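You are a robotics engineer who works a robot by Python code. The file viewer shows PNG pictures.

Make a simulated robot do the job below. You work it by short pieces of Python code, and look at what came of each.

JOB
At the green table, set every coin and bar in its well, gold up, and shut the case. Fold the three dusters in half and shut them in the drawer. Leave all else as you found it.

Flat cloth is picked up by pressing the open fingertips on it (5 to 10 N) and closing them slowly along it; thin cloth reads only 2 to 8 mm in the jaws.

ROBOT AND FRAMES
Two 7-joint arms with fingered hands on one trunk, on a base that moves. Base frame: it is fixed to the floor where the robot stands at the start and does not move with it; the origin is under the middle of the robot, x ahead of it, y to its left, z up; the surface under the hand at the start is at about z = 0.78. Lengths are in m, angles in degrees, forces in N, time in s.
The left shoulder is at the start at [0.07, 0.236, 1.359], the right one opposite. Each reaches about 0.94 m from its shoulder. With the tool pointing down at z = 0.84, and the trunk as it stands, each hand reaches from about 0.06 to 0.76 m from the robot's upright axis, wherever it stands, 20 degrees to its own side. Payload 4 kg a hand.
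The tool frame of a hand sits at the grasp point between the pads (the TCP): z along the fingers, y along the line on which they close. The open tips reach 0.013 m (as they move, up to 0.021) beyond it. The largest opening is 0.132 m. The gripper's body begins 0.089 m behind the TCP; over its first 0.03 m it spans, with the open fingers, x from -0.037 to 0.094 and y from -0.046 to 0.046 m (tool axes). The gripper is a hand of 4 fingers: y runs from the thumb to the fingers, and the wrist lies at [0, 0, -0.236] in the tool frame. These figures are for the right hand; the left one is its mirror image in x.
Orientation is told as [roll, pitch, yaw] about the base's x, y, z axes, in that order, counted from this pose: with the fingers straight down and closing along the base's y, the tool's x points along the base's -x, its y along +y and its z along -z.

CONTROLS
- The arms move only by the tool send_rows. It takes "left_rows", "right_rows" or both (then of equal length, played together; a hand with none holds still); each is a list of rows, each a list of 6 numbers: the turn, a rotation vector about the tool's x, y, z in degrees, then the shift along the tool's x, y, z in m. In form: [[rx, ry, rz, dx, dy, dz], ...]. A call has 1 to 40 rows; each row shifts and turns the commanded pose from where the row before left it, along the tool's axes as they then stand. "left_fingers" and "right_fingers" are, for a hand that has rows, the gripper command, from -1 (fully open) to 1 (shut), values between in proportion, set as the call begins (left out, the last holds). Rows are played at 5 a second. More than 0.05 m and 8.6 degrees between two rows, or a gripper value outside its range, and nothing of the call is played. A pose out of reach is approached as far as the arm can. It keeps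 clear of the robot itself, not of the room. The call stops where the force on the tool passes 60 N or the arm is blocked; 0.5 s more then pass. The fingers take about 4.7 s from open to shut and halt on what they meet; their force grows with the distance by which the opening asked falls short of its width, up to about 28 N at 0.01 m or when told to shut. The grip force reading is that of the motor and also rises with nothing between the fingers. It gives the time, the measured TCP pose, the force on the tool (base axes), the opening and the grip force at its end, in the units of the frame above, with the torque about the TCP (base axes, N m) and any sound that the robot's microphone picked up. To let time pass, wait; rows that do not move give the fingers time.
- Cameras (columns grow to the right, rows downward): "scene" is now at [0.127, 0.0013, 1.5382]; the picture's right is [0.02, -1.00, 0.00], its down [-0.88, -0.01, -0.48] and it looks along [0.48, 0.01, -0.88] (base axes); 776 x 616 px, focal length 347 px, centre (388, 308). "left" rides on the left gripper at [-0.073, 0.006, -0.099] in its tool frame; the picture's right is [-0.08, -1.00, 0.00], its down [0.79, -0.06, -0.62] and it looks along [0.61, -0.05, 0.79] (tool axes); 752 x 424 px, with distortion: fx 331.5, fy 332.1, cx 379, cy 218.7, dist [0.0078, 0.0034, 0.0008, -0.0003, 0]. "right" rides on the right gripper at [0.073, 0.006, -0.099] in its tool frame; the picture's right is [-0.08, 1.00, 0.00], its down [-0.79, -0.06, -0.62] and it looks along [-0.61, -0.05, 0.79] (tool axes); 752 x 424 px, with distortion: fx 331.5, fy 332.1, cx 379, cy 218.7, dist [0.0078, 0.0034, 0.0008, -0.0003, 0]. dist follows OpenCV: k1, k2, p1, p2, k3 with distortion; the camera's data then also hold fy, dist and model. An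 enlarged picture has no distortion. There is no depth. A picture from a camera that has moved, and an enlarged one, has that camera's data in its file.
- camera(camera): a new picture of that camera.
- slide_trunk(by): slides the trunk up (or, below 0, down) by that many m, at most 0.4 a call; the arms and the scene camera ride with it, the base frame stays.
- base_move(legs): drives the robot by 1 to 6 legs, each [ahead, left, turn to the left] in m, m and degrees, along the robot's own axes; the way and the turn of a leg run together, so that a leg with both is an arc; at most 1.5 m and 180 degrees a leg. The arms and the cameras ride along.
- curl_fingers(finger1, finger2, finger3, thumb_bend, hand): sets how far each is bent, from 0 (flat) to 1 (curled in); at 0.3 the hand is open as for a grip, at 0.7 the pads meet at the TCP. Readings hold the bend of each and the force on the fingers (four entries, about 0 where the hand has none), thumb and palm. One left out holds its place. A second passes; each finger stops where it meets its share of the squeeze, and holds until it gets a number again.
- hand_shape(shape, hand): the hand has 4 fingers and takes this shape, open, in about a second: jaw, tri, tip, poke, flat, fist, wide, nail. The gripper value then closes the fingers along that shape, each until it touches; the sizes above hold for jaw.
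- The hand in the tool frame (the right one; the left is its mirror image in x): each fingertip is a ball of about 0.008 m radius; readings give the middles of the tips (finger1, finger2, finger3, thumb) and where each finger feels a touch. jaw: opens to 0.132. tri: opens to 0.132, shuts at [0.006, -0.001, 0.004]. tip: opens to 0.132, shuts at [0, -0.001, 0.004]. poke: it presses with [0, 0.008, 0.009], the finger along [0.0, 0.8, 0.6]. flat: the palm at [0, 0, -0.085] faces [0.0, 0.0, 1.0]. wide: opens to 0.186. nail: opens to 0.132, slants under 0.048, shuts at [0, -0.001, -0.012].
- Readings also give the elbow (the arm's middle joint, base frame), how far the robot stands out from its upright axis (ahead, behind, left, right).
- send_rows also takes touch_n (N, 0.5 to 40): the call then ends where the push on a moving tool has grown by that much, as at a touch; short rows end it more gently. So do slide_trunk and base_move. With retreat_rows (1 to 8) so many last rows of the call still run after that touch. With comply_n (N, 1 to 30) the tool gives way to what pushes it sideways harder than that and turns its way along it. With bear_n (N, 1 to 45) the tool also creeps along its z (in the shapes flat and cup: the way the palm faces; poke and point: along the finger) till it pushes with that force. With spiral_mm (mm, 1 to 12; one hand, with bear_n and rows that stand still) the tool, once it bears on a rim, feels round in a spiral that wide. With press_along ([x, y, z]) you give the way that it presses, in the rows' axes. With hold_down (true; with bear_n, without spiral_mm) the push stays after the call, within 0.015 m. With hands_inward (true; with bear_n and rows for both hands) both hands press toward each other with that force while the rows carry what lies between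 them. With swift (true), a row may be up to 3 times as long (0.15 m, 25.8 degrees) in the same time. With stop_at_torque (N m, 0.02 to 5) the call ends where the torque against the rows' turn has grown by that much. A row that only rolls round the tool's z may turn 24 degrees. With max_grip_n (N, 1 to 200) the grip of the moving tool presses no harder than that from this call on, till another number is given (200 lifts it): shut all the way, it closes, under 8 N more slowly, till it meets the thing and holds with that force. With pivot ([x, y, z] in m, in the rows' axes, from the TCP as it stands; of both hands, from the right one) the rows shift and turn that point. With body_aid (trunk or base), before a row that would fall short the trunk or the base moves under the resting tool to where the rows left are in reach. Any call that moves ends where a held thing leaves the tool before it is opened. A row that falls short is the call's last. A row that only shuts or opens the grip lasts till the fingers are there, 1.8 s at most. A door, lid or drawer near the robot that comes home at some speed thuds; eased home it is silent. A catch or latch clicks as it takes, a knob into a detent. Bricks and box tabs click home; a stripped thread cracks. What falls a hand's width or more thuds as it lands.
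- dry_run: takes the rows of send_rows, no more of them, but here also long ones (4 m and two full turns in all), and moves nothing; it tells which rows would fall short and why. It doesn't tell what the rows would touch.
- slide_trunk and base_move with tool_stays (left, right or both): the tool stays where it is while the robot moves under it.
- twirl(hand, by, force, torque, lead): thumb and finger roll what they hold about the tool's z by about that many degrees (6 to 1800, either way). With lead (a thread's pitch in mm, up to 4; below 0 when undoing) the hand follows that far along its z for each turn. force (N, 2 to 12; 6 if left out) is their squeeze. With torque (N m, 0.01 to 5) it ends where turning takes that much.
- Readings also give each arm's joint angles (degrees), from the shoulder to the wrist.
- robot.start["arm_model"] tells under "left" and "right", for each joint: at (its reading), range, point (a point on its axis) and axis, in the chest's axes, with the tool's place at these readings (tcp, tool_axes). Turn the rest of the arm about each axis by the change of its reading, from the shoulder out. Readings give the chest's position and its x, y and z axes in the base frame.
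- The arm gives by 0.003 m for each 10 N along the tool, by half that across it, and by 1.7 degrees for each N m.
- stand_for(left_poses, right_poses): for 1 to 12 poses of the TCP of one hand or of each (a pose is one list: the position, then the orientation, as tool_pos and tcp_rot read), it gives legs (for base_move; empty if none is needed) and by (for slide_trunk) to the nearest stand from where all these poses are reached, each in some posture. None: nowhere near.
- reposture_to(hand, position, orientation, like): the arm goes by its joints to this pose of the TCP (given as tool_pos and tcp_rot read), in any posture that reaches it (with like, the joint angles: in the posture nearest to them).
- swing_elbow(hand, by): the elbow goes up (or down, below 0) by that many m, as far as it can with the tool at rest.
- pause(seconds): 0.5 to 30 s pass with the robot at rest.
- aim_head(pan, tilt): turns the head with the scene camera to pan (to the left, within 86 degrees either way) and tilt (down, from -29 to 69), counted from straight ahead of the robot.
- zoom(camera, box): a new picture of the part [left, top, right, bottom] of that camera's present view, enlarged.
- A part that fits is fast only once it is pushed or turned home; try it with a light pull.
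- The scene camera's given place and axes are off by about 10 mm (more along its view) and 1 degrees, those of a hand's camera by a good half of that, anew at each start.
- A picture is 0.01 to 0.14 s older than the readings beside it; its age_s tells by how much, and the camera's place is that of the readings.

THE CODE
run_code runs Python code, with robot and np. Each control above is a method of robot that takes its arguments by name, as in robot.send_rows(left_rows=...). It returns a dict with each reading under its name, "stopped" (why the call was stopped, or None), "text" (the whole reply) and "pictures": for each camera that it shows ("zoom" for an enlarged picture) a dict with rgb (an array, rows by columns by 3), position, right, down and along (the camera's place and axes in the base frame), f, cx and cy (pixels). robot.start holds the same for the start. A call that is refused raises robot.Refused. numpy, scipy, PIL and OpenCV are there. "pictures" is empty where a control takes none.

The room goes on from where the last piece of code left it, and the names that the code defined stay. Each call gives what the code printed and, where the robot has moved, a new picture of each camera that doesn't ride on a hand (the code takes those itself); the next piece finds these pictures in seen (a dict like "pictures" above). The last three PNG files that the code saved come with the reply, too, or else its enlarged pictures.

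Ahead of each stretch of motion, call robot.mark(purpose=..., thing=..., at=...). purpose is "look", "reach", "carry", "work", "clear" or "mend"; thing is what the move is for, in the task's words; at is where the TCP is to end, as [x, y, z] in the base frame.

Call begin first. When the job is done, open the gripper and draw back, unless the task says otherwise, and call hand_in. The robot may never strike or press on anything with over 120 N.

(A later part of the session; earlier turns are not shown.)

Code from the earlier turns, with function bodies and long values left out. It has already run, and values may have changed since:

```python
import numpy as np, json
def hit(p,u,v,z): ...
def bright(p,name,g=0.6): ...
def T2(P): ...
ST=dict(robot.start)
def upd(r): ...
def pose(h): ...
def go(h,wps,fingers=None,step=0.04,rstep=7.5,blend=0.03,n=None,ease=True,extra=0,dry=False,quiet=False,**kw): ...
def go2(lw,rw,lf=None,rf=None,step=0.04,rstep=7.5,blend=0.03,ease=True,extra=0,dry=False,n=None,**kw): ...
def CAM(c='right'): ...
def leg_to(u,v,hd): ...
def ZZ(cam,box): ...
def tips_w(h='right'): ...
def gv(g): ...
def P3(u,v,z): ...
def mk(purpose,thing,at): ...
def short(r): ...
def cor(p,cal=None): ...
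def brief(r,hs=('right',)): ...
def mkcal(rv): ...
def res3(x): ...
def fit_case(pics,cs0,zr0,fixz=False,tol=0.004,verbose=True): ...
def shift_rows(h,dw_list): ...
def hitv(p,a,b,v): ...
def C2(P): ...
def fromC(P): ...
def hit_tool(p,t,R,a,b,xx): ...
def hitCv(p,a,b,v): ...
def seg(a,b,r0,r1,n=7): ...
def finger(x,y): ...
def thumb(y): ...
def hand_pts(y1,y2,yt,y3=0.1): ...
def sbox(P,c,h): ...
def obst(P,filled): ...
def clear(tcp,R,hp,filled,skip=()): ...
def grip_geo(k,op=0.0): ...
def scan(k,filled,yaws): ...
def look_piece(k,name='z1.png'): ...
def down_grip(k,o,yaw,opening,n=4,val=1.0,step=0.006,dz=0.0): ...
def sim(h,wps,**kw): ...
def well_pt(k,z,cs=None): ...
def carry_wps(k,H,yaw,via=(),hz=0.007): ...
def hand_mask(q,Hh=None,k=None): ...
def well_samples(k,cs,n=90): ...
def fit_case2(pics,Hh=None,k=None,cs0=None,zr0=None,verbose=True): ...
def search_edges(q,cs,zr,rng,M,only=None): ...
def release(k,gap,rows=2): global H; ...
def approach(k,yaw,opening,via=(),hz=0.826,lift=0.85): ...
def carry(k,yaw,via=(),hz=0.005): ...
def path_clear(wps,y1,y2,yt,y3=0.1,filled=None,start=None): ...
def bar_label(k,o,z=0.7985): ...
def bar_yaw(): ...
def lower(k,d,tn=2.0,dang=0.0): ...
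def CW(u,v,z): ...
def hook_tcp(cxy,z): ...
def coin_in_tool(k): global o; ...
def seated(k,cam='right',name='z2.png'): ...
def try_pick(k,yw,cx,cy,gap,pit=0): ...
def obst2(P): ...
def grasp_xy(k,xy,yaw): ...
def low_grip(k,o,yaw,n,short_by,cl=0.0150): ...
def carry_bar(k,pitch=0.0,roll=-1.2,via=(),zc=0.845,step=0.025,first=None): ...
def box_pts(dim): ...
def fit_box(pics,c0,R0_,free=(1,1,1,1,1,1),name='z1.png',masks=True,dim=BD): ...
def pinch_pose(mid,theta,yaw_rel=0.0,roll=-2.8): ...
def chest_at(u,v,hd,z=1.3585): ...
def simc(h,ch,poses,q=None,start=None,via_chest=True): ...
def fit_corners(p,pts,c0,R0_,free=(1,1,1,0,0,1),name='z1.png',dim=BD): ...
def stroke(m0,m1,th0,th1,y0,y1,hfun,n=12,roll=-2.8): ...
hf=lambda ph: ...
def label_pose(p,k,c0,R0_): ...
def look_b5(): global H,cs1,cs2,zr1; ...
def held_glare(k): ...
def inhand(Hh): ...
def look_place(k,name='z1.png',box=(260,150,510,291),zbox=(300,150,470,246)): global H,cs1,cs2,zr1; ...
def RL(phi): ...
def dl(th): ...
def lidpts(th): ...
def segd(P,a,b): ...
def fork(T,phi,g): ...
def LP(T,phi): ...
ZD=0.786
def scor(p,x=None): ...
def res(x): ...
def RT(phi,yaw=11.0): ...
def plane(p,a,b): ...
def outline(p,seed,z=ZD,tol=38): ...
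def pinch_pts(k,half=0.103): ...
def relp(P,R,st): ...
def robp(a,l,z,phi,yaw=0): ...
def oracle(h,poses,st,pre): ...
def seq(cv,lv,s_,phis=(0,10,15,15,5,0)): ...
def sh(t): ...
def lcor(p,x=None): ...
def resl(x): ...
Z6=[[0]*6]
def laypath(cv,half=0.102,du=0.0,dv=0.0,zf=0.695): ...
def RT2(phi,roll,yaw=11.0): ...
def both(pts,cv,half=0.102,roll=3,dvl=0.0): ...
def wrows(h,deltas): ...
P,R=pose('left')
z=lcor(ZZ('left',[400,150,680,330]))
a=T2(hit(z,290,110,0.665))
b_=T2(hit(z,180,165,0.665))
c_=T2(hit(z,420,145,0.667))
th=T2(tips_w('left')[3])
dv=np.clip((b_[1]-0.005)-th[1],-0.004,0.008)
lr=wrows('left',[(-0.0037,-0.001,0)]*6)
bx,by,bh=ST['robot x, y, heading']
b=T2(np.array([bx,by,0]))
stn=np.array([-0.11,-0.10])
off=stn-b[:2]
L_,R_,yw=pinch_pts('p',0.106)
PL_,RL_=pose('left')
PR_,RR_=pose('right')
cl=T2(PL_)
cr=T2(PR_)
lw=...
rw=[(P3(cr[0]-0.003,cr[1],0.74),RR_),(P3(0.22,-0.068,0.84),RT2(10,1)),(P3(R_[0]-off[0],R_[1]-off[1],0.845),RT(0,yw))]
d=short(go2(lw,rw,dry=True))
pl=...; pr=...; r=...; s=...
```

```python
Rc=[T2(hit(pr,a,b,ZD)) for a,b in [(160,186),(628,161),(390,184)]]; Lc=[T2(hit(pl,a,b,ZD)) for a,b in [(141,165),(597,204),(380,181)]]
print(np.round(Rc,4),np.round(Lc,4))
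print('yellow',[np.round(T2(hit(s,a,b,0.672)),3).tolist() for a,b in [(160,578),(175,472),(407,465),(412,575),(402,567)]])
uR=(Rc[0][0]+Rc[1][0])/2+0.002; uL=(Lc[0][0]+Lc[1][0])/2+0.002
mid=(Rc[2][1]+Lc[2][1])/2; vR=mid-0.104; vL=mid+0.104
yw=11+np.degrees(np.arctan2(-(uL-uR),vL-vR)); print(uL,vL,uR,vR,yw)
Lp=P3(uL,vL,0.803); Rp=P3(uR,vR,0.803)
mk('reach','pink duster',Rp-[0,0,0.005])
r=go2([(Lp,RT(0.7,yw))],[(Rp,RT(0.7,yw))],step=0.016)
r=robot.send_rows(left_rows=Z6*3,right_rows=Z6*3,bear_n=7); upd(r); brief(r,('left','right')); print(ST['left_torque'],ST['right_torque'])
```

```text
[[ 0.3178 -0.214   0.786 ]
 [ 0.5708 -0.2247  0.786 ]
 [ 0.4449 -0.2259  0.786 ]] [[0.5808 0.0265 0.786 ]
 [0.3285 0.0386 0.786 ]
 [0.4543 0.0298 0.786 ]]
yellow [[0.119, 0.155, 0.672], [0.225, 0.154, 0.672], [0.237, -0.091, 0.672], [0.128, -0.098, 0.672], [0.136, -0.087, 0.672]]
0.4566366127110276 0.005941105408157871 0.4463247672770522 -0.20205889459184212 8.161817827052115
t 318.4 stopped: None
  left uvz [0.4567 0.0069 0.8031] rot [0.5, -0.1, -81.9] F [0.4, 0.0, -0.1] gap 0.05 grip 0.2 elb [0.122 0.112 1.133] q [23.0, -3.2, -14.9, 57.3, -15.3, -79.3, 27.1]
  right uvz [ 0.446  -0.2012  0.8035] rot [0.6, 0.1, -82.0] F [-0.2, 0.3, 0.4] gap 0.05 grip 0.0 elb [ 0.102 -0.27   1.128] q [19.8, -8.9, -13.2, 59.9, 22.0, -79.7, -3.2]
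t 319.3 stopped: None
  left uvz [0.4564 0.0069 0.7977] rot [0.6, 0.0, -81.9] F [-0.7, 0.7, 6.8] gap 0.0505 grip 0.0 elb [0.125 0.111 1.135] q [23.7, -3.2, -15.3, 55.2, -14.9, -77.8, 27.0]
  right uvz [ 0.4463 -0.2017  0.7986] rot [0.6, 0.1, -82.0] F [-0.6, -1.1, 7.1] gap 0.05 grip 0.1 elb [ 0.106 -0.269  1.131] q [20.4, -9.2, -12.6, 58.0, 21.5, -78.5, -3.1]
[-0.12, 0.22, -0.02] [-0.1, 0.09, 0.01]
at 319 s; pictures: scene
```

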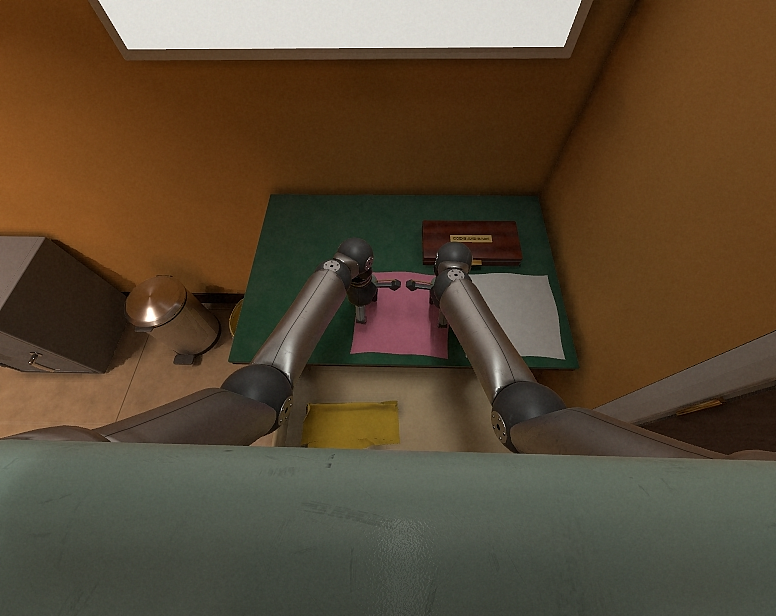

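```python
mk('work','pink duster',pose('right')[0])
r=robot.send_rows(left_rows=[[0.5,0,0,0,0,0]]+Z6,right_rows=[[0.2,0,0,0,0,0]]+Z6,bear_n=7); upd(r); brief(r,('left','right')); print(ST['left_torque'],ST['right_torque'])
r=robot.send_rows(left_rows=Z6*8,right_rows=Z6*8,left_fingers=1.0,right_fingers=1.0,bear_n=7,max_grip_n=14); upd(r); brief(r,('left','right'))
print(ST['left_fingertips'],ST['right_fingertips'])
pr=cor(CAM('right')); bright(pr,'a.png',0.7); pl=lcor(CAM('left')); bright(pl,'b.png',0.7)
s=scor(ZZ('scene',[320,240,480,380])); bright(s,'c.png',0.7)
```

```text
t 320.2 stopped: None
  left uvz [0.4566 0.0069 0.7977] rot [0.5, 0.1, -81.9] F [-1.5, 0.1, 7.5] gap 0.0505 grip 0.1 elb [0.125 0.111 1.135] q [23.8, -3.2, -15.4, 55.1, -14.8, -77.9, 27.0]
  right uvz [ 0.4465 -0.2017  0.7986] rot [0.5, 0.1, -82.0] F [-0.8, -1.3, 6.9] gap 0.0503 grip 0.0 elb [ 0.106 -0.269  1.131] q [20.5, -9.2, -12.6, 57.9, 21.5, -78.6, -3.1]
[0.03, 0.13, 0.01] [-0.04, 0.07, 0.0]
t 324.8 stopped: None
  left uvz [0.4564 0.0057 0.7963] rot [0.2, -0.1, -82.0] F [-0.9, -1.8, 7.5] gap 0.008 grip 14.2 elb [0.127 0.111 1.136] q [24.1, -3.4, -15.1, 54.3, -15.0, -77.8, 26.7]
  right uvz [ 0.4465 -0.2011  0.7975] rot [0.7, 0.1, -82.0] F [0.0, -0.8, 7.7] gap 0.0055 grip 14.7 elb [ 0.106 -0.269  1.13 ] q [20.4, -9.3, -12.5, 57.8, 21.4, -78.2, -3.1]
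[[-0.0232, -0.0064, 0.0017], [0.0007, -0.0026, 0.0043], [0.0233, -0.0071, 0.0018], [-0.0001, -0.0211, 0.0024]] [[0.0234, -0.0058, 0.0019], [0.0003, -0.0018, 0.0046], [-0.0234, -0.0069, 0.0021], [0.0005, -0.0171, 0.0004]]
at 325 s; pictures: scene, a.png, b.png, c.png
```

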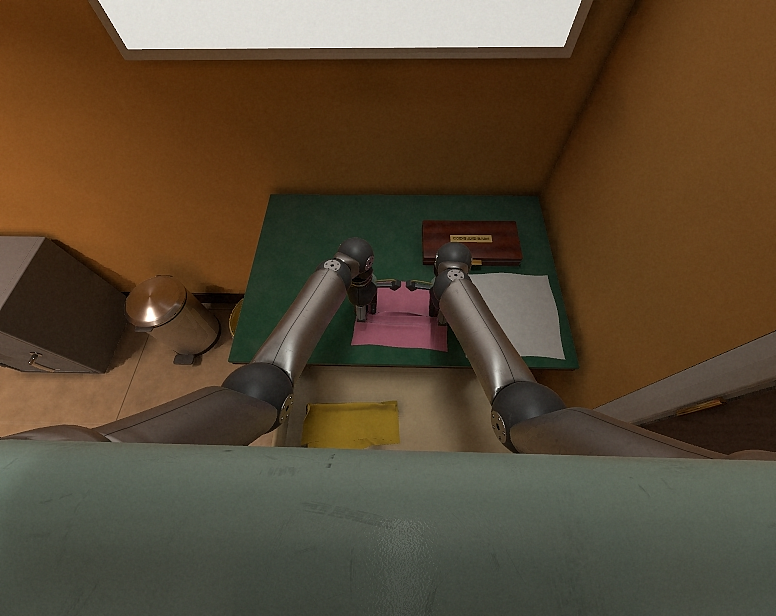

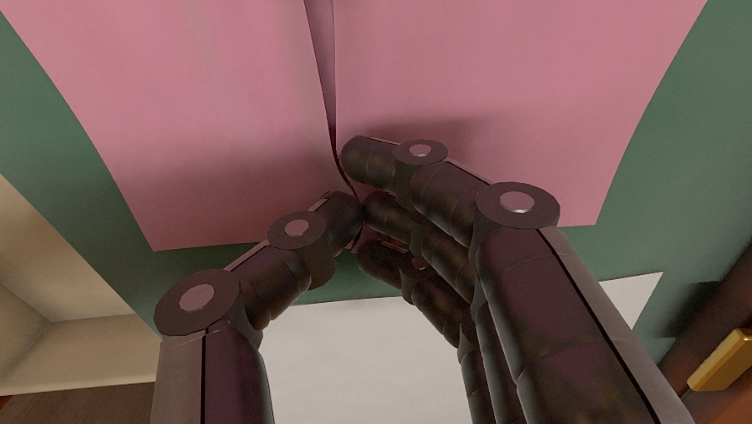

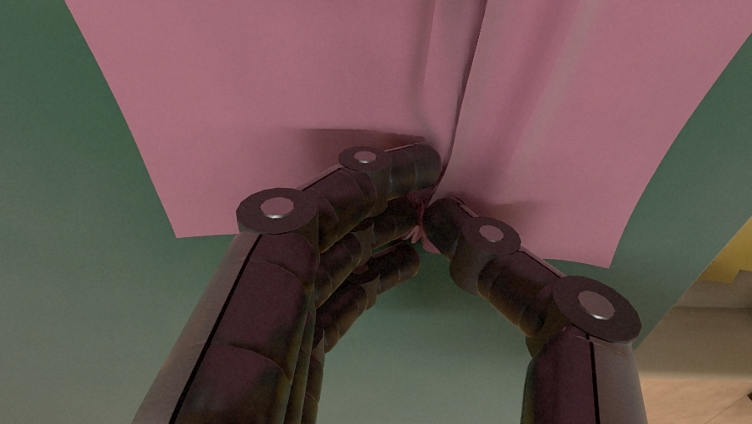

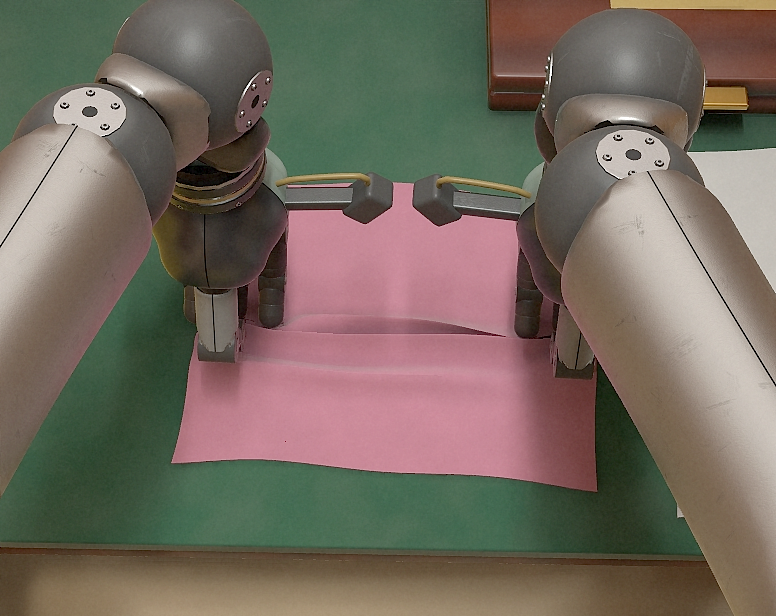

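```python
Rc2=[T2(hit(pr,a,b,ZD)) for a,b in [(153,251),(597,225)]]; Lc2=[T2(hit(pl,a,b,ZD)) for a,b in [(176,238),(610,268)]]
print(np.round(Rc2,4),np.round(Lc2,4))
tR=np.array([T2(t) for t in tips_w('right')]); tL=np.array([T2(t) for t in tips_w('left')]); pR=(tR[1]+tR[3])/2; pL=(tL[1]+tL[3])/2
print('near/far R',pR[0]-Rc2[0][0],Rc2[1][0]-pR[0],'L',pL[0]-Lc2[1][0],Lc2[0][0]-pL[0])
PL_,RL_=pose('left'); PR_,RR_=pose('right'); cl=T2(PL_); cr=T2(PR_); cv=(cl[1]+cr[1])/2
lw=[(P3(cl[0],cl[1]-0.001,0.83),RL_),(P3(0.447,cv+0.102,0.93),RT2(2,-2))]
rw=[(P3(cr[0],cr[1]+0.001,0.83),RR_),(P3(0.445,cv-0.102,0.93),RT2(2,2))]
print(short(go2(lw,rw,dry=True)))
mk('work','pink duster',rw[-1][0])
r=go2(lw,rw,step=0.015); print(ST['left_fingertips'],ST['right_fingertips'])
pr=cor(CAM('right')); bright(pr,'a.png',0.7); pl=lcor(CAM('left')); bright(pl,'b.png',0.7)
s=scor(ZZ('scene',[320,220,480,380])); bright(s,'c.png',0.7)
```

```text
[[ 0.3388 -0.2149  0.786 ]
 [ 0.5353 -0.2256  0.786 ]] [[0.5486 0.0257 0.786 ]
 [0.3518 0.0386 0.786 ]]
near/far R 0.09832599747332743 0.09811327066799058 L 0.0927796487165038 0.10406115972845809
every row is in reach
t 325.9 stopped: stopped in row 4 (right hand): the held thing left the tool; the commanded pose is now the measured one
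  left uvz [0.4551 0.0055 0.8351] rot [0.2, -0.1, -81.5] F [-0.4, 0.0, 0.0] gap 0.0065 grip 14.7 elb [0.113 0.109 1.129] q [21.5, -3.9, -13.0, 64.4, -16.3, -85.6, 27.3]
  right uvz [ 0.4454 -0.2005  0.836 ] rot [0.6, 0.2, -81.4] F [-0.1, 0.3, 0.4] gap 0.001 grip 0.0 elb [ 0.097 -0.279  1.124] q [18.7, -7.3, -16.2, 67.1, 23.7, -85.9, -3.5]
  !! stopped in row 4 (right hand): the held thing left the tool; the commanded pose is now the measured one
[[-0.0226, -0.0067, 0.0009], [0.0, -0.0015, 0.005], [0.0233, -0.0071, 0.0018], [0.0004, -0.0183, 0.0014]] [[0.0232, 0.0004, 0.005], [-0.0002, 0.0009, 0.0046], [-0.0232, 0.0, 0.0046], [0.0002, -0.0167, 0.003]]
at 326 s; pictures: scene, a.png, b.png, c.png
```

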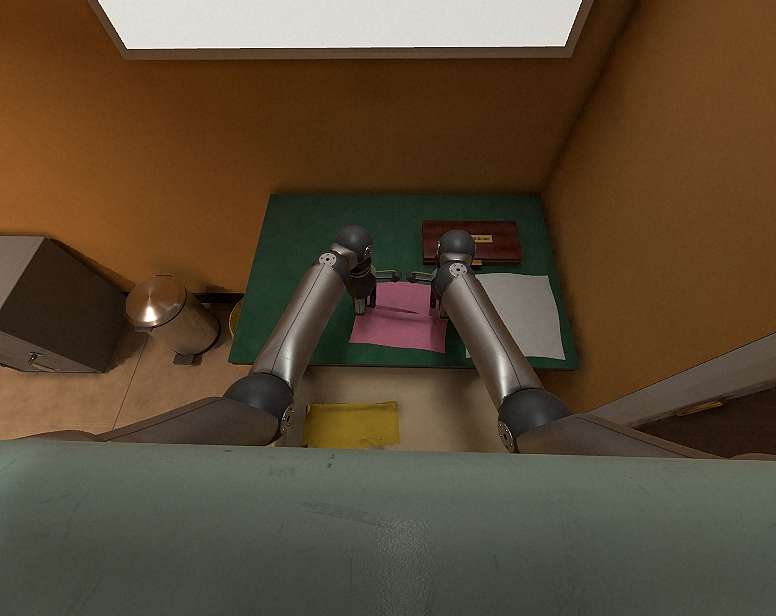

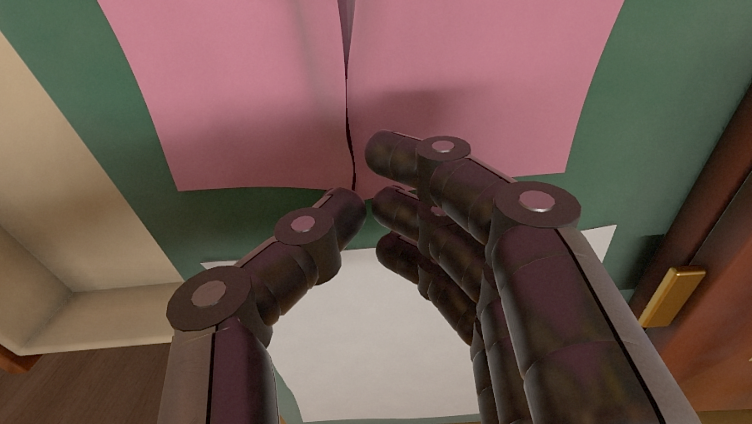

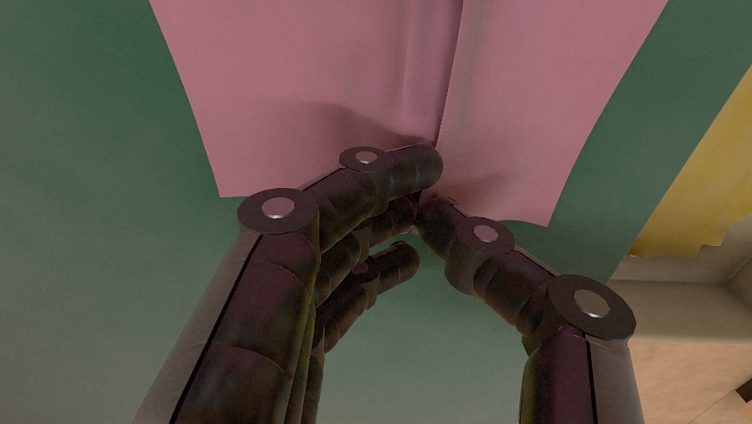

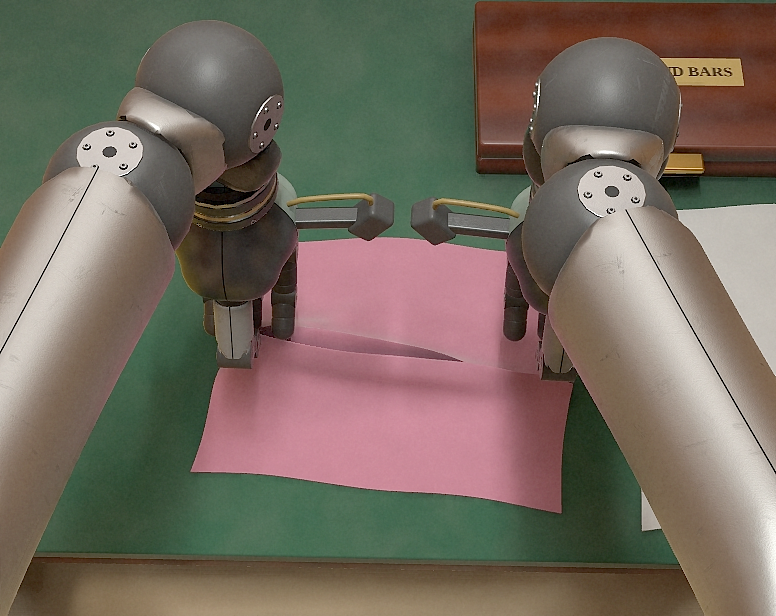

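```python
z=cor(ZZ('right',[250,0,470,230])); bright(z,'a.png',0.6)
s2=scor(ZZ('scene',[360,290,450,345])); bright(s2,'c.png',0.8)
zl=lcor(ZZ('left',[340,100,540,280])); bright(zl,'b.png',0.5)
print([np.round(T2(hit(pr,a,b,ZD)),4) for a,b in [(178,191),(565,172),(354,187),(346,100)]])
```

```text
[array([ 0.3345, -0.208 ,  0.786 ]), array([ 0.5371, -0.2207,  0.786 ]), array([ 0.4278, -0.2167,  0.786 ]), array([ 0.4318, -0.1711,  0.786 ])]
at 326 s; pictures: a.png, c.png, b.png
```

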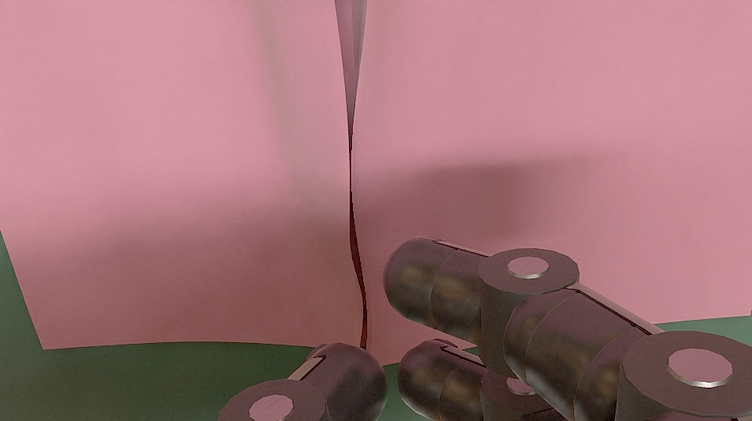

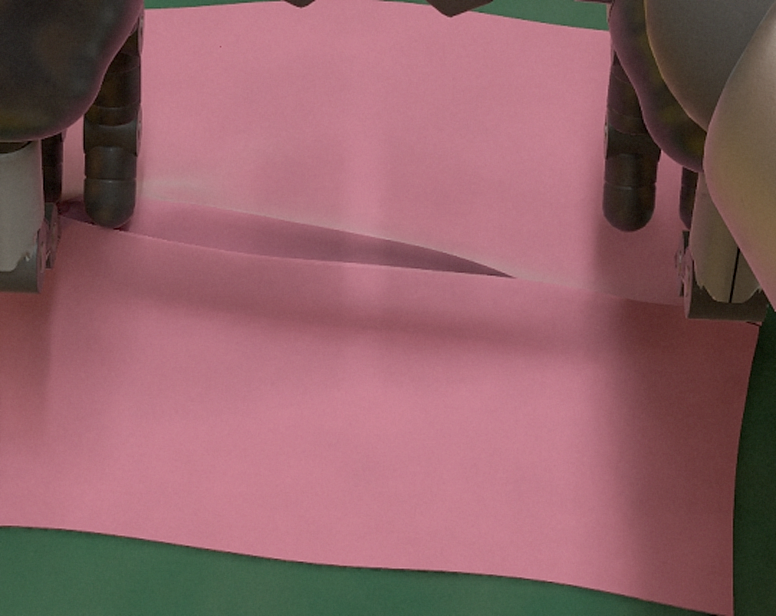

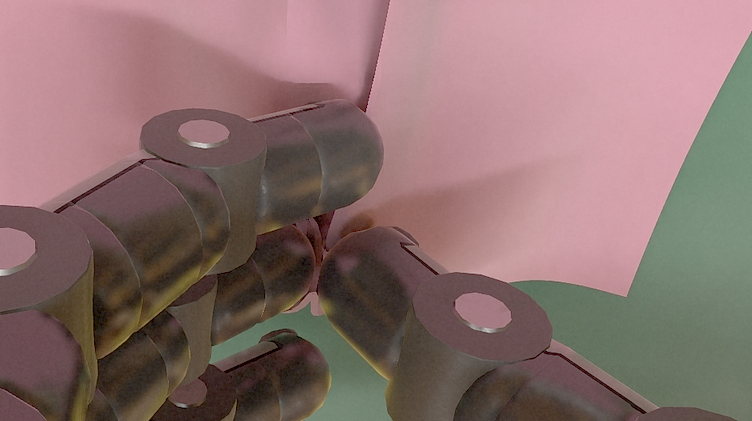

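```python
mk('mend','pink duster',P3(0.436,-0.196,0.80))
yw=7.0
r=go2([(P3(0.454,0.008,0.808),RT(0.3,yw))],[(P3(0.436,-0.197,0.812),RT(0.3,yw))],rf=gv(0.036),step=0.014,max_grip_n=200)
r=robot.send_rows(left_rows=Z6,left_fingers=gv(0.036)); upd(r); brief(r,('left','right'))
pr=cor(CAM('right')); bright(pr,'a.png',0.7); pl=lcor(CAM('left')); bright(pl,'b.png',0.7)
s=scor(ZZ('scene',[320,240,480,380])); bright(s,'c.png',0.7)
```

```text
t 327.3 stopped: None
  left uvz [0.4542 0.0082 0.8082] rot [0.4, 0.0, -83.0] F [0.1, -0.2, 0.1] gap 0.004 grip 28.6 elb [0.118 0.113 1.131] q [22.4, -3.1, -14.5, 59.1, -15.9, -80.6, 26.3]
  right uvz [ 0.436  -0.1963  0.8125] rot [0.4, 0.2, -82.9] F [0.0, -0.1, 0.3] gap 0.0355 grip 0.2 elb [ 0.092 -0.273  1.123] q [17.9, -8.4, -15.3, 63.9, 23.7, -82.2, -2.5]
t 328.5 stopped: None
  left uvz [0.4541 0.0082 0.8081] rot [0.4, 0.0, -83.0] F [0.0, -0.1, 0.1] gap 0.037 grip 0.0 elb [0.118 0.113 1.131] q [22.4, -3.1, -14.5, 59.1, -15.9, -80.6, 26.3]
  right uvz [ 0.4362 -0.1963  0.8125] rot [0.4, 0.1, -82.9] F [-0.3, 0.3, 0.2] gap 0.0355 grip 0.1 elb [ 0.092 -0.272  1.124] q [18.0, -8.4, -15.3, 63.9, 23.7, -82.2, -2.5]
at 328 s; pictures: scene, a.png, b.png, c.png
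```

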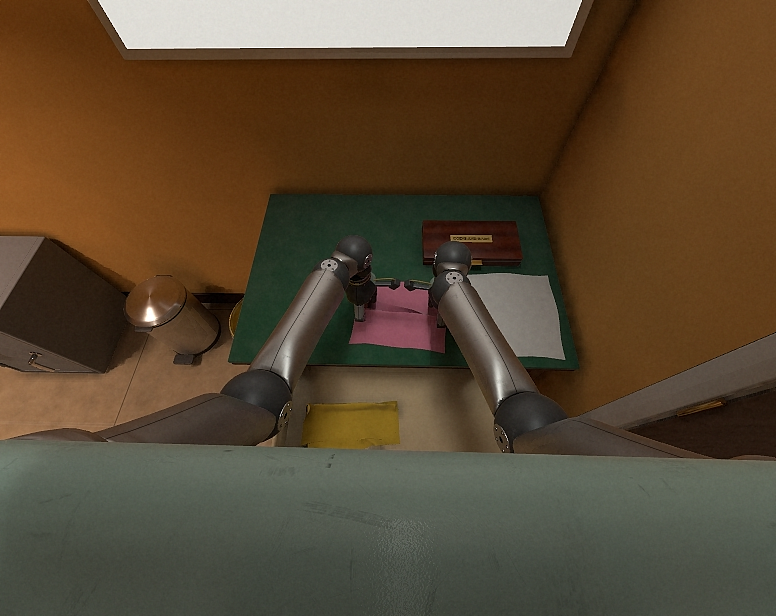

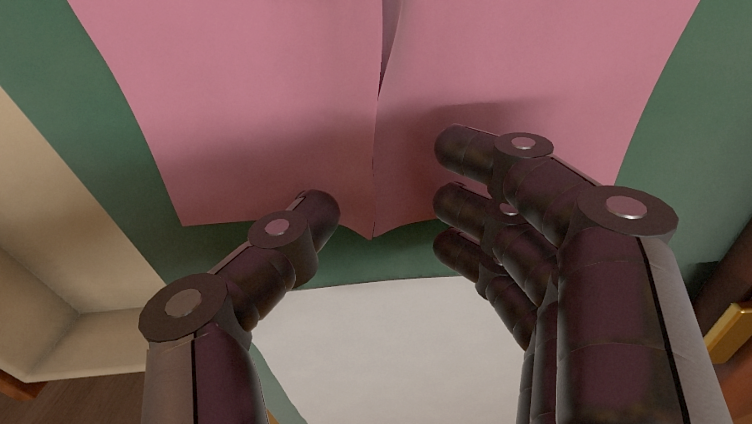

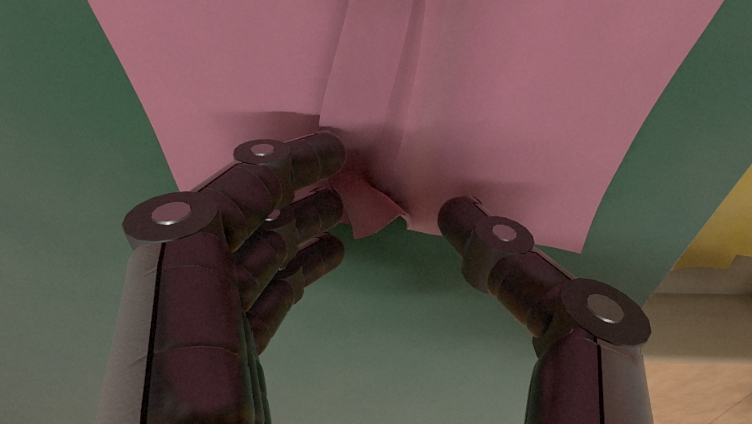

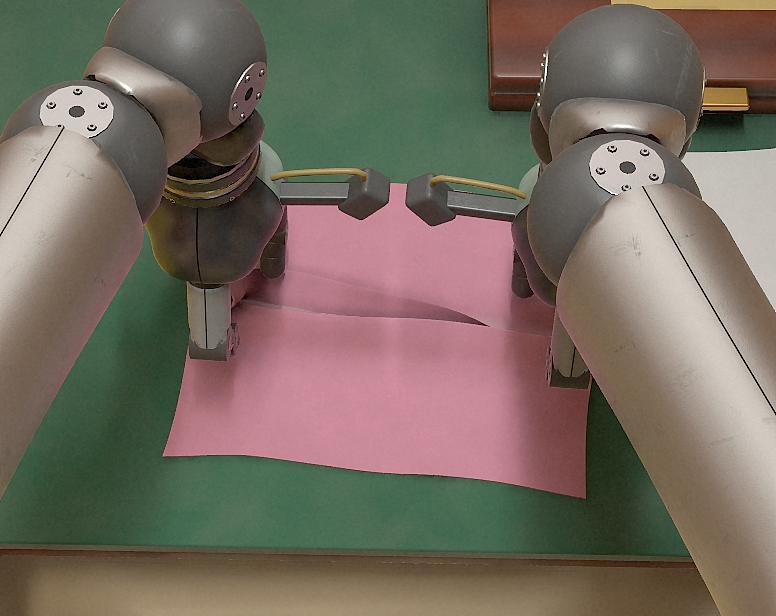

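```python
print([np.round(T2(hit(pl,a,b,z_)),4) for a,b,z_ in [(320,115,0.793),(355,237,0.795),(410,225,0.792),(582,252,ZD),(178,190,ZD)]],[np.round(T2(hit(pr,a,b,ZD)),4) for a,b in [(182,226),(615,183)]])
r=go2([(P3(0.454,0.008,0.8085),RT(0.3,yw))],[(P3(0.436,-0.196,0.8085),RT(0.3,yw))],lf=gv(0.05),rf=gv(0.044),n=2)
r=go2([(P3(0.454,0.008,0.7995),RT(0.3,yw))],[(P3(0.436,-0.196,0.8),RT(0.3,yw))],n=2,extra=2,bear_n=5); print(ST['left_torque'],ST['right_torque'])
r=robot.send_rows(left_rows=Z6*2,right_rows=Z6*2,left_fingers=gv(0.106),right_fingers=gv(0.096)); upd(r); brief(r,('left','right'))
pr=cor(CAM('right')); bright(pr,'a.png',0.7); pl=lcor(CAM('left')); bright(pl,'b.png',0.7)
s=scor(ZZ('scene',[320,240,480,380])); bright(s,'c.png',0.7)
```

```text
[array([ 0.4797, -0.027 ,  0.793 ]), array([0.4691, 0.0276, 0.795 ]), array([0.4446, 0.0228, 0.792 ]), array([0.3571, 0.0435, 0.786 ]), array([0.5459, 0.0096, 0.786 ])] [array([ 0.3351, -0.2077,  0.786 ]), array([ 0.5366, -0.212 ,  0.786 ])]
t 330.0 stopped: None
  left uvz [0.4541 0.0082 0.8081] rot [0.4, 0.0, -83.0] F [-0.1, 0.1, 0.1] gap 0.0505 grip 0.0 elb [0.117 0.113 1.132] q [22.4, -3.1, -14.5, 58.9, -15.9, -80.4, 26.3]
  right uvz [ 0.4356 -0.1956  0.8088] rot [0.4, 0.1, -82.9] F [-0.3, 0.4, 0.2] gap 0.043 grip 0.0 elb [ 0.091 -0.276  1.123] q [17.8, -7.9, -15.2, 63.6, 19.5, -81.8, 1.5]
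t 331.3 stopped: None
  left uvz [0.454  0.0076 0.7974] rot [0.4, 0.1, -83.0] F [-0.3, 0.6, 7.3] gap 0.0503 grip 0.1 elb [0.123 0.113 1.135] q [23.4, -3.1, -15.4, 55.6, -15.0, -78.1, 26.1]
  right uvz [ 0.4369 -0.1962  0.7986] rot [0.5, -0.2, -83.4] F [-1.3, -1.3, 7.7] gap 0.043 grip 0.0 elb [ 0.097 -0.274  1.126] q [18.7, -8.4, -14.5, 60.4, 19.2, -79.5, 2.0]
[0.06, 0.04, -0.02] [-0.01, -0.11, -0.01]
t 334.0 stopped: None
  left uvz [0.4549 0.0076 0.7979] rot [0.3, 0.1, -83.0] F [-0.2, 0.0, -0.4] gap 0.1045 grip 0.0 elb [0.123 0.113 1.134] q [23.3, -3.1, -15.4, 56.0, -15.1, -78.4, 26.2]
  right uvz [ 0.4379 -0.1961  0.799 ] rot [0.5, -0.2, -83.4] F [0.0, 0.3, 0.5] gap 0.0953 grip 0.1 elb [ 0.096 -0.273  1.126] q [18.6, -8.3, -14.7, 60.8, 19.3, -79.7, 2.0]
at 334 s; pictures: scene, a.png, b.png, c.png
```

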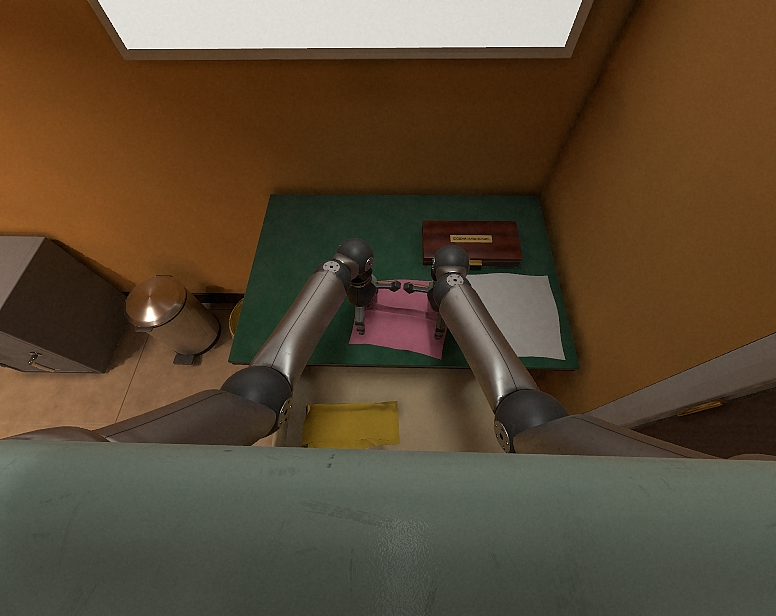

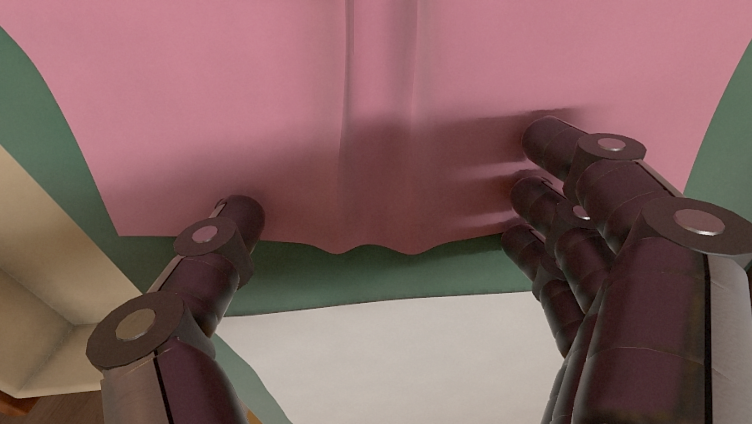

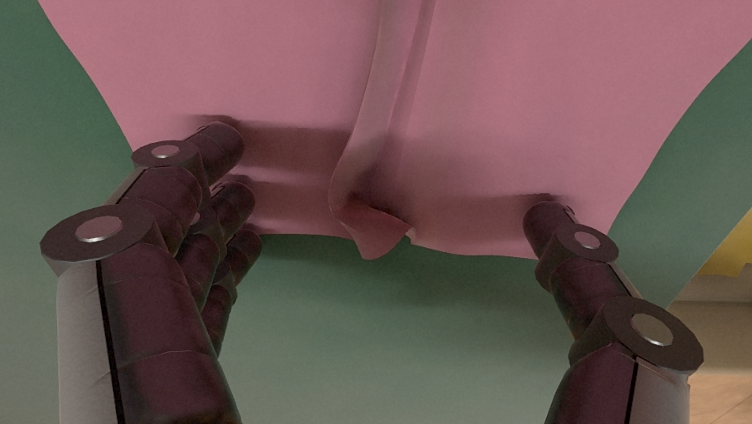

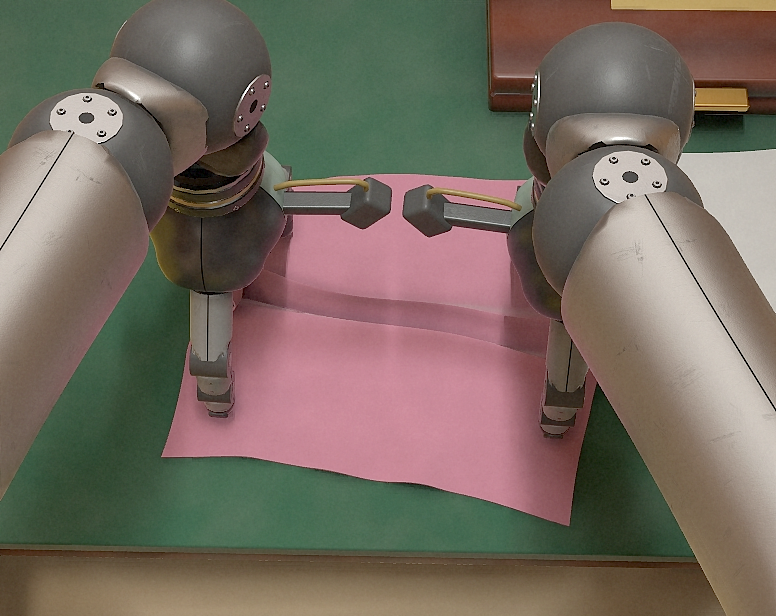

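```python
print('R',[np.round(T2(hit(pr,a,b,z_)),4).tolist() for a,b,z_ in [(118,236,ZD),(685,190,ZD),(740,65,ZD),(280,240,ZD),(470,238,ZD),(340,253,0.792),(415,253,0.792)]])
print('L',[np.round(T2(hit(pl,a,b,z_)),4).tolist() for a,b,z_ in [(133,148,ZD),(95,85,ZD),(608,232,ZD),(300,235,ZD),(480,255,ZD),(332,190,0.797),(368,258,0.797),(412,238,0.79)]])
print('S',[np.round(T2(hit(s,a,b,ZD)),4).tolist() for a,b in [(162,458),(570,526),(400,175),(400,482)]])
print(np.round([T2(t) for t in tips_w('right')],4)); print(np.round([T2(t) for t in tips_w('left')],4))
```

```text
R [[0.3179, -0.1978, 0.786], [0.5568, -0.2101, 0.786], [0.5538, -0.1627, 0.786], [0.3876, -0.2112, 0.786], [0.4724, -0.2232, 0.786], [0.4143, -0.2177, 0.792], [0.4471, -0.2228, 0.792]]
L [[0.5492, -0.0157, 0.786], [0.5515, -0.0376, 0.786], [0.3601, 0.0212, 0.786], [0.4942, 0.0251, 0.786], [0.4126, 0.036, 0.786], [0.4765, -0.0057, 0.797], [0.4639, 0.0279, 0.797], [0.4453, 0.0226, 0.79]]
S [[0.3548, 0.0386, 0.786], [0.3175, -0.1999, 0.786], [0.5554, -0.1007, 0.786], [0.3425, -0.102, 0.786]]
[[ 0.495  -0.1779  0.7945]
 [ 0.4926 -0.2007  0.7936]
 [ 0.4917 -0.2226  0.7943]
 [ 0.3815 -0.1924  0.7948]]
[[ 0.5143 -0.0201  0.7931]
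 [ 0.5159  0.0039  0.7918]
 [ 0.5175  0.0263  0.7929]
 [ 0.392   0.012   0.7932]]
at 334 s; pictures: none, as the robot has not moved
```

```python
mk('work','pink duster',P3(0.437,-0.196,0.798))
Lp=P3(0.4535,0.0085,0.805); Rp=P3(0.437,-0.196,0.806)
r=go2([(Lp,RT(0.35,6.8))],[(Rp,RT(0.5,6.5))],n=2)
r=robot.send_rows(left_rows=Z6*2,right_rows=Z6*2,left_fingers=gv(0.026),right_fingers=gv(0.064)); upd(r); brief(r,('left','right'))
r=go2([(Lp-[0,0,0.006],RT(0.35,6.8))],[(Rp-[0,0,0.006],RT(0.5,6.5))],n=2,extra=2,bear_n=7); print(ST['left_torque'],ST['right_torque'])
pl=lcor(CAM('left')); bright(pl,'b.png',0.7); pr=cor(CAM('right')); bright(pr,'a.png',0.7)
```

```text
t 335.4 stopped: None
  left uvz [0.4519 0.0081 0.8022] rot [0.4, 0.1, -83.0] F [0.0, -0.1, 0.0] gap 0.1045 grip 0.1 elb [0.118 0.113 1.132] q [22.3, -3.0, -15.1, 58.1, -15.4, -79.6, 26.3]
  right uvz [ 0.4357 -0.1962  0.8024] rot [0.0, -0.2, -83.4] F [0.1, 0.3, 0.2] gap 0.0953 grip 0.1 elb [ 0.095 -0.274  1.125] q [18.4, -8.2, -15.0, 61.7, 19.5, -81.0, 1.9]
t 337.7 stopped: None
  left uvz [0.452  0.0081 0.802 ] rot [0.3, 0.1, -83.0] F [0.0, -0.1, -0.1] gap 0.0267 grip 0.0 elb [0.118 0.113 1.132] q [22.4, -3.0, -15.1, 58.0, -15.4, -79.6, 26.3]
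  right uvz [ 0.4356 -0.1962  0.8024] rot [0.0, -0.2, -83.4] F [-0.3, 0.1, 0.3] gap 0.0638 grip 0.1 elb [ 0.095 -0.274  1.125] q [18.4, -8.2, -15.0, 61.7, 19.5, -81.0, 1.9]
t 339.1 stopped: None
  left uvz [0.4534 0.008  0.7975] rot [0.1, -0.4, -83.5] F [-2.4, 0.1, 10.2] gap 0.0265 grip 0.1 elb [0.124 0.111 1.135] q [23.5, -3.2, -14.5, 55.3, -15.7, -78.2, 25.5]
  right uvz [ 0.4363 -0.1961  0.7986] rot [0.6, 0.1, -83.4] F [-1.5, -1.0, 6.9] gap 0.0638 grip 0.1 elb [ 0.096 -0.273  1.126] q [18.6, -8.5, -14.2, 60.5, 19.0, -79.4, 1.9]
[0.01, 0.2, -0.04] [-0.05, 0.06, 0.01]
at 339 s; pictures: scene, b.png, a.png
```

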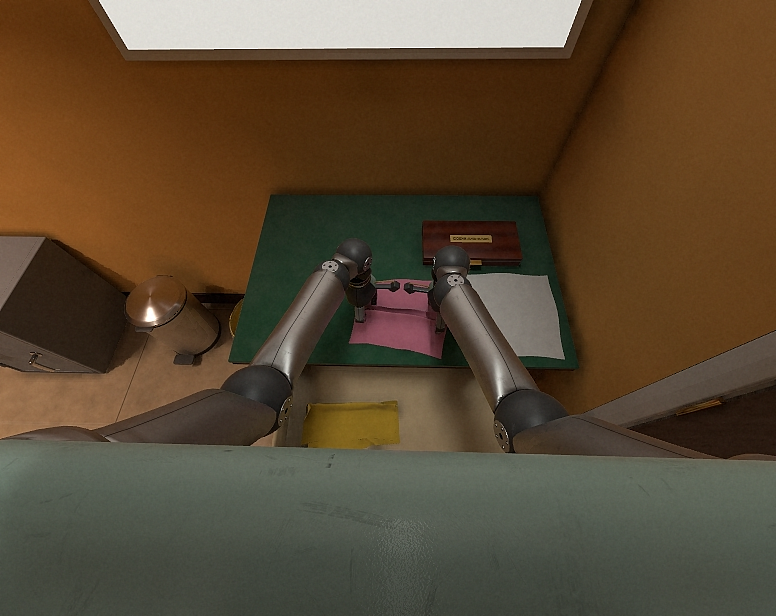

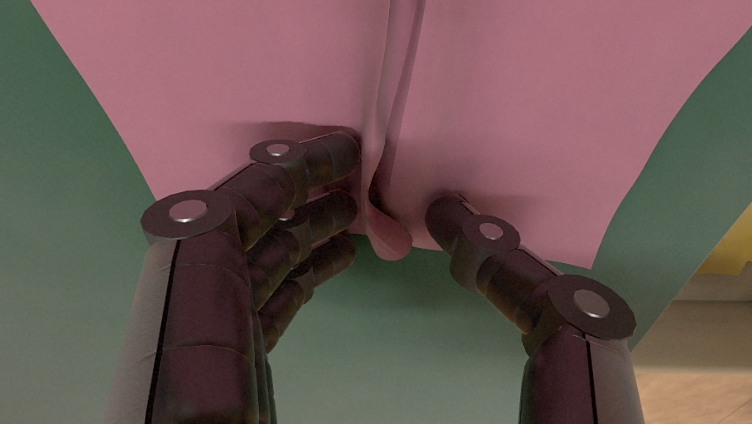

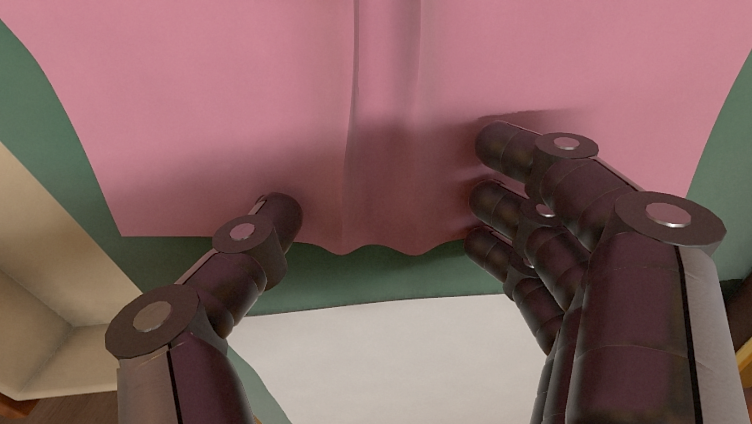

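```python
r=robot.send_rows(left_rows=Z6*8,right_rows=Z6*8,left_fingers=1.0,right_fingers=1.0,bear_n=6,max_grip_n=200); upd(r); brief(r,('left','right'))
print(ST['left_fingertips'],ST['right_fingertips'])
pr=cor(CAM('right')); bright(pr,'a.png',0.55); pl=lcor(CAM('left')); bright(pl,'b.png',0.55)
s=scor(ZZ('scene',[320,240,480,380])); bright(s,'c.png',0.7)
```

```text
t 344.1 stopped: None
  left uvz [0.453  0.0074 0.7965] rot [0.4, -0.4, -83.4] F [-0.9, -0.7, 4.3] gap 0.003 grip 28.2 elb [0.122 0.112 1.134] q [23.2, -3.2, -14.8, 55.7, -15.5, -77.9, 25.6]
  right uvz [ 0.4364 -0.1955  0.7969] rot [0.6, 0.2, -83.5] F [-3.2, 1.0, 5.8] gap 0.0085 grip 27.6 elb [ 0.096 -0.272  1.126] q [18.6, -8.6, -14.0, 60.3, 18.9, -79.1, 1.9]
[[-0.0232, -0.008, 0.0018], [0.0006, 0.0038, 0.0039], [0.023, -0.0122, -0.0026], [0.0007, -0.014, 0.0018]] [[0.0232, -0.0095, 0.0018], [0.0, -0.0018, 0.0039], [-0.0231, -0.013, -0.0017], [0.0005, -0.0196, 0.0012]]
at 344 s; pictures: scene, a.png, b.png, c.png
```

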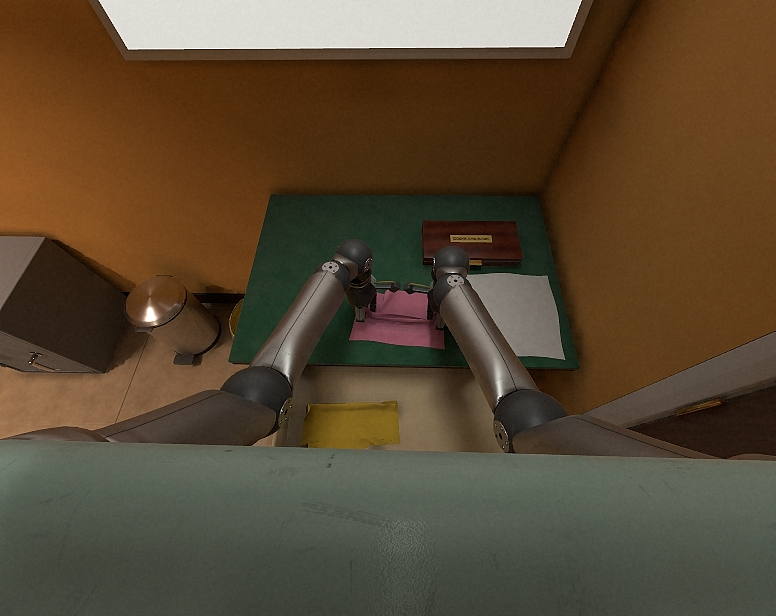

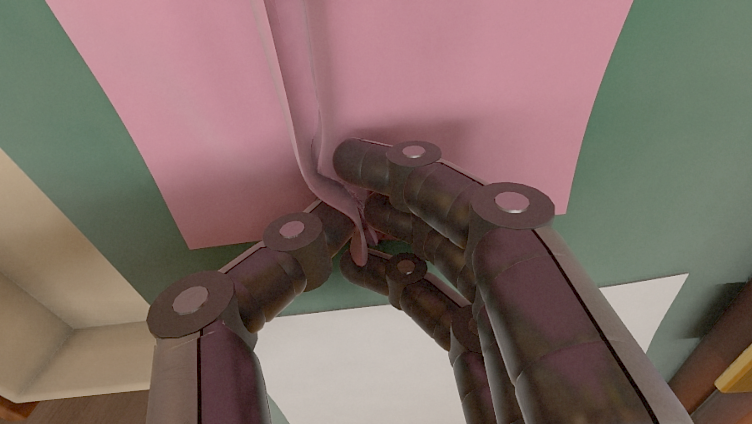

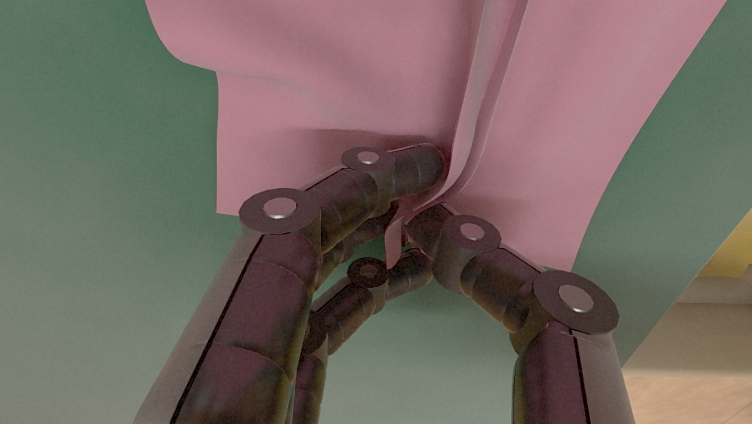

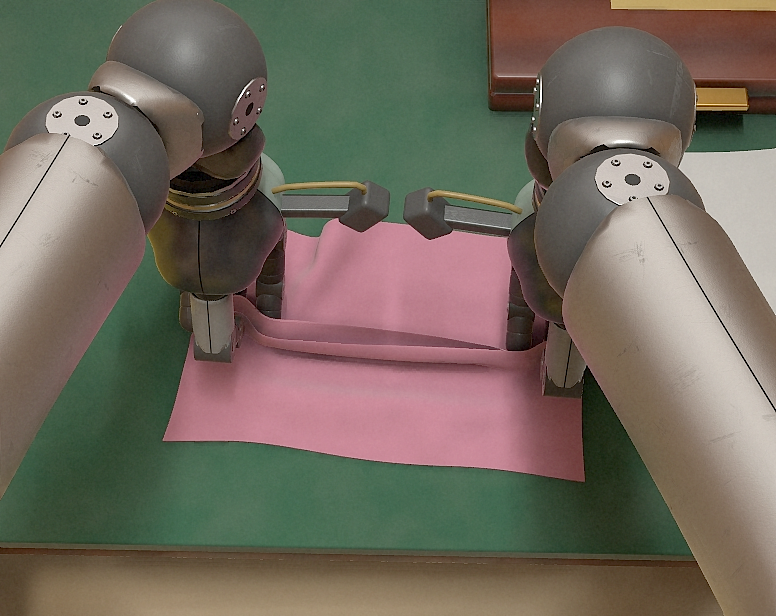

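```python
Rc2=[T2(hit(pr,a,b,ZD)) for a,b in [(189,248),(567,213)]]; Lc2=[T2(hit(pl,217,212,ZD)),T2(hit(s,163,440,ZD))]
tR=np.array([T2(t) for t in tips_w('right')]); tL=np.array([T2(t) for t in tips_w('left')]); pR=(tR[1]+tR[3])/2; pL=(tL[1]+tL[3])/2
print(np.round(Rc2,4),np.round(Lc2,4)); print('near/far R',pR[0]-Rc2[0][0],Rc2[1][0]-pR[0],'L',pL[0]-Lc2[1][0],Lc2[0][0]-pL[0])
print(ST['left_bend'],ST['right_bend'])
bl=ST['left_bend'][1]-0.02
r=robot.curl_fingers(finger1=bl,finger3=bl,hand='left'); upd(r); brief(r,('left',)); print(ST['left_bend'],ST['left_fingertips'])
pl=lcor(CAM('left')); bright(pl,'b.png',0.55)
```

```text
[[ 0.3455 -0.2071  0.786 ]
 [ 0.51   -0.2131  0.786 ]] [[0.5246 0.0114 0.786 ]
 [0.3655 0.0392 0.786 ]]
near/far R 0.08028517112123429 0.08424417107546955 L 0.08249642325493733 0.07661373384633874
[0.77, 0.72, 0.79, 0.65] [0.77, 0.74, 0.79, 0.61]
t 345.4 stopped: None
  left uvz [0.4524 0.0076 0.797 ] rot [0.4, -0.4, -83.5] F [-3.1, -0.4, 7.0] gap 0.0158 grip 1.3 elb [0.122 0.112 1.134] q [23.1, -3.2, -14.8, 55.8, -15.5, -78.1, 25.6]
[0.7, 0.71, 0.7, 0.66] [[-0.0231, 0.0072, 0.005], [-0.0005, 0.0049, 0.0049], [0.0232, 0.0083, 0.0046], [0.0002, -0.0132, 0.002]]
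at 346 s; pictures: scene, b.png
```

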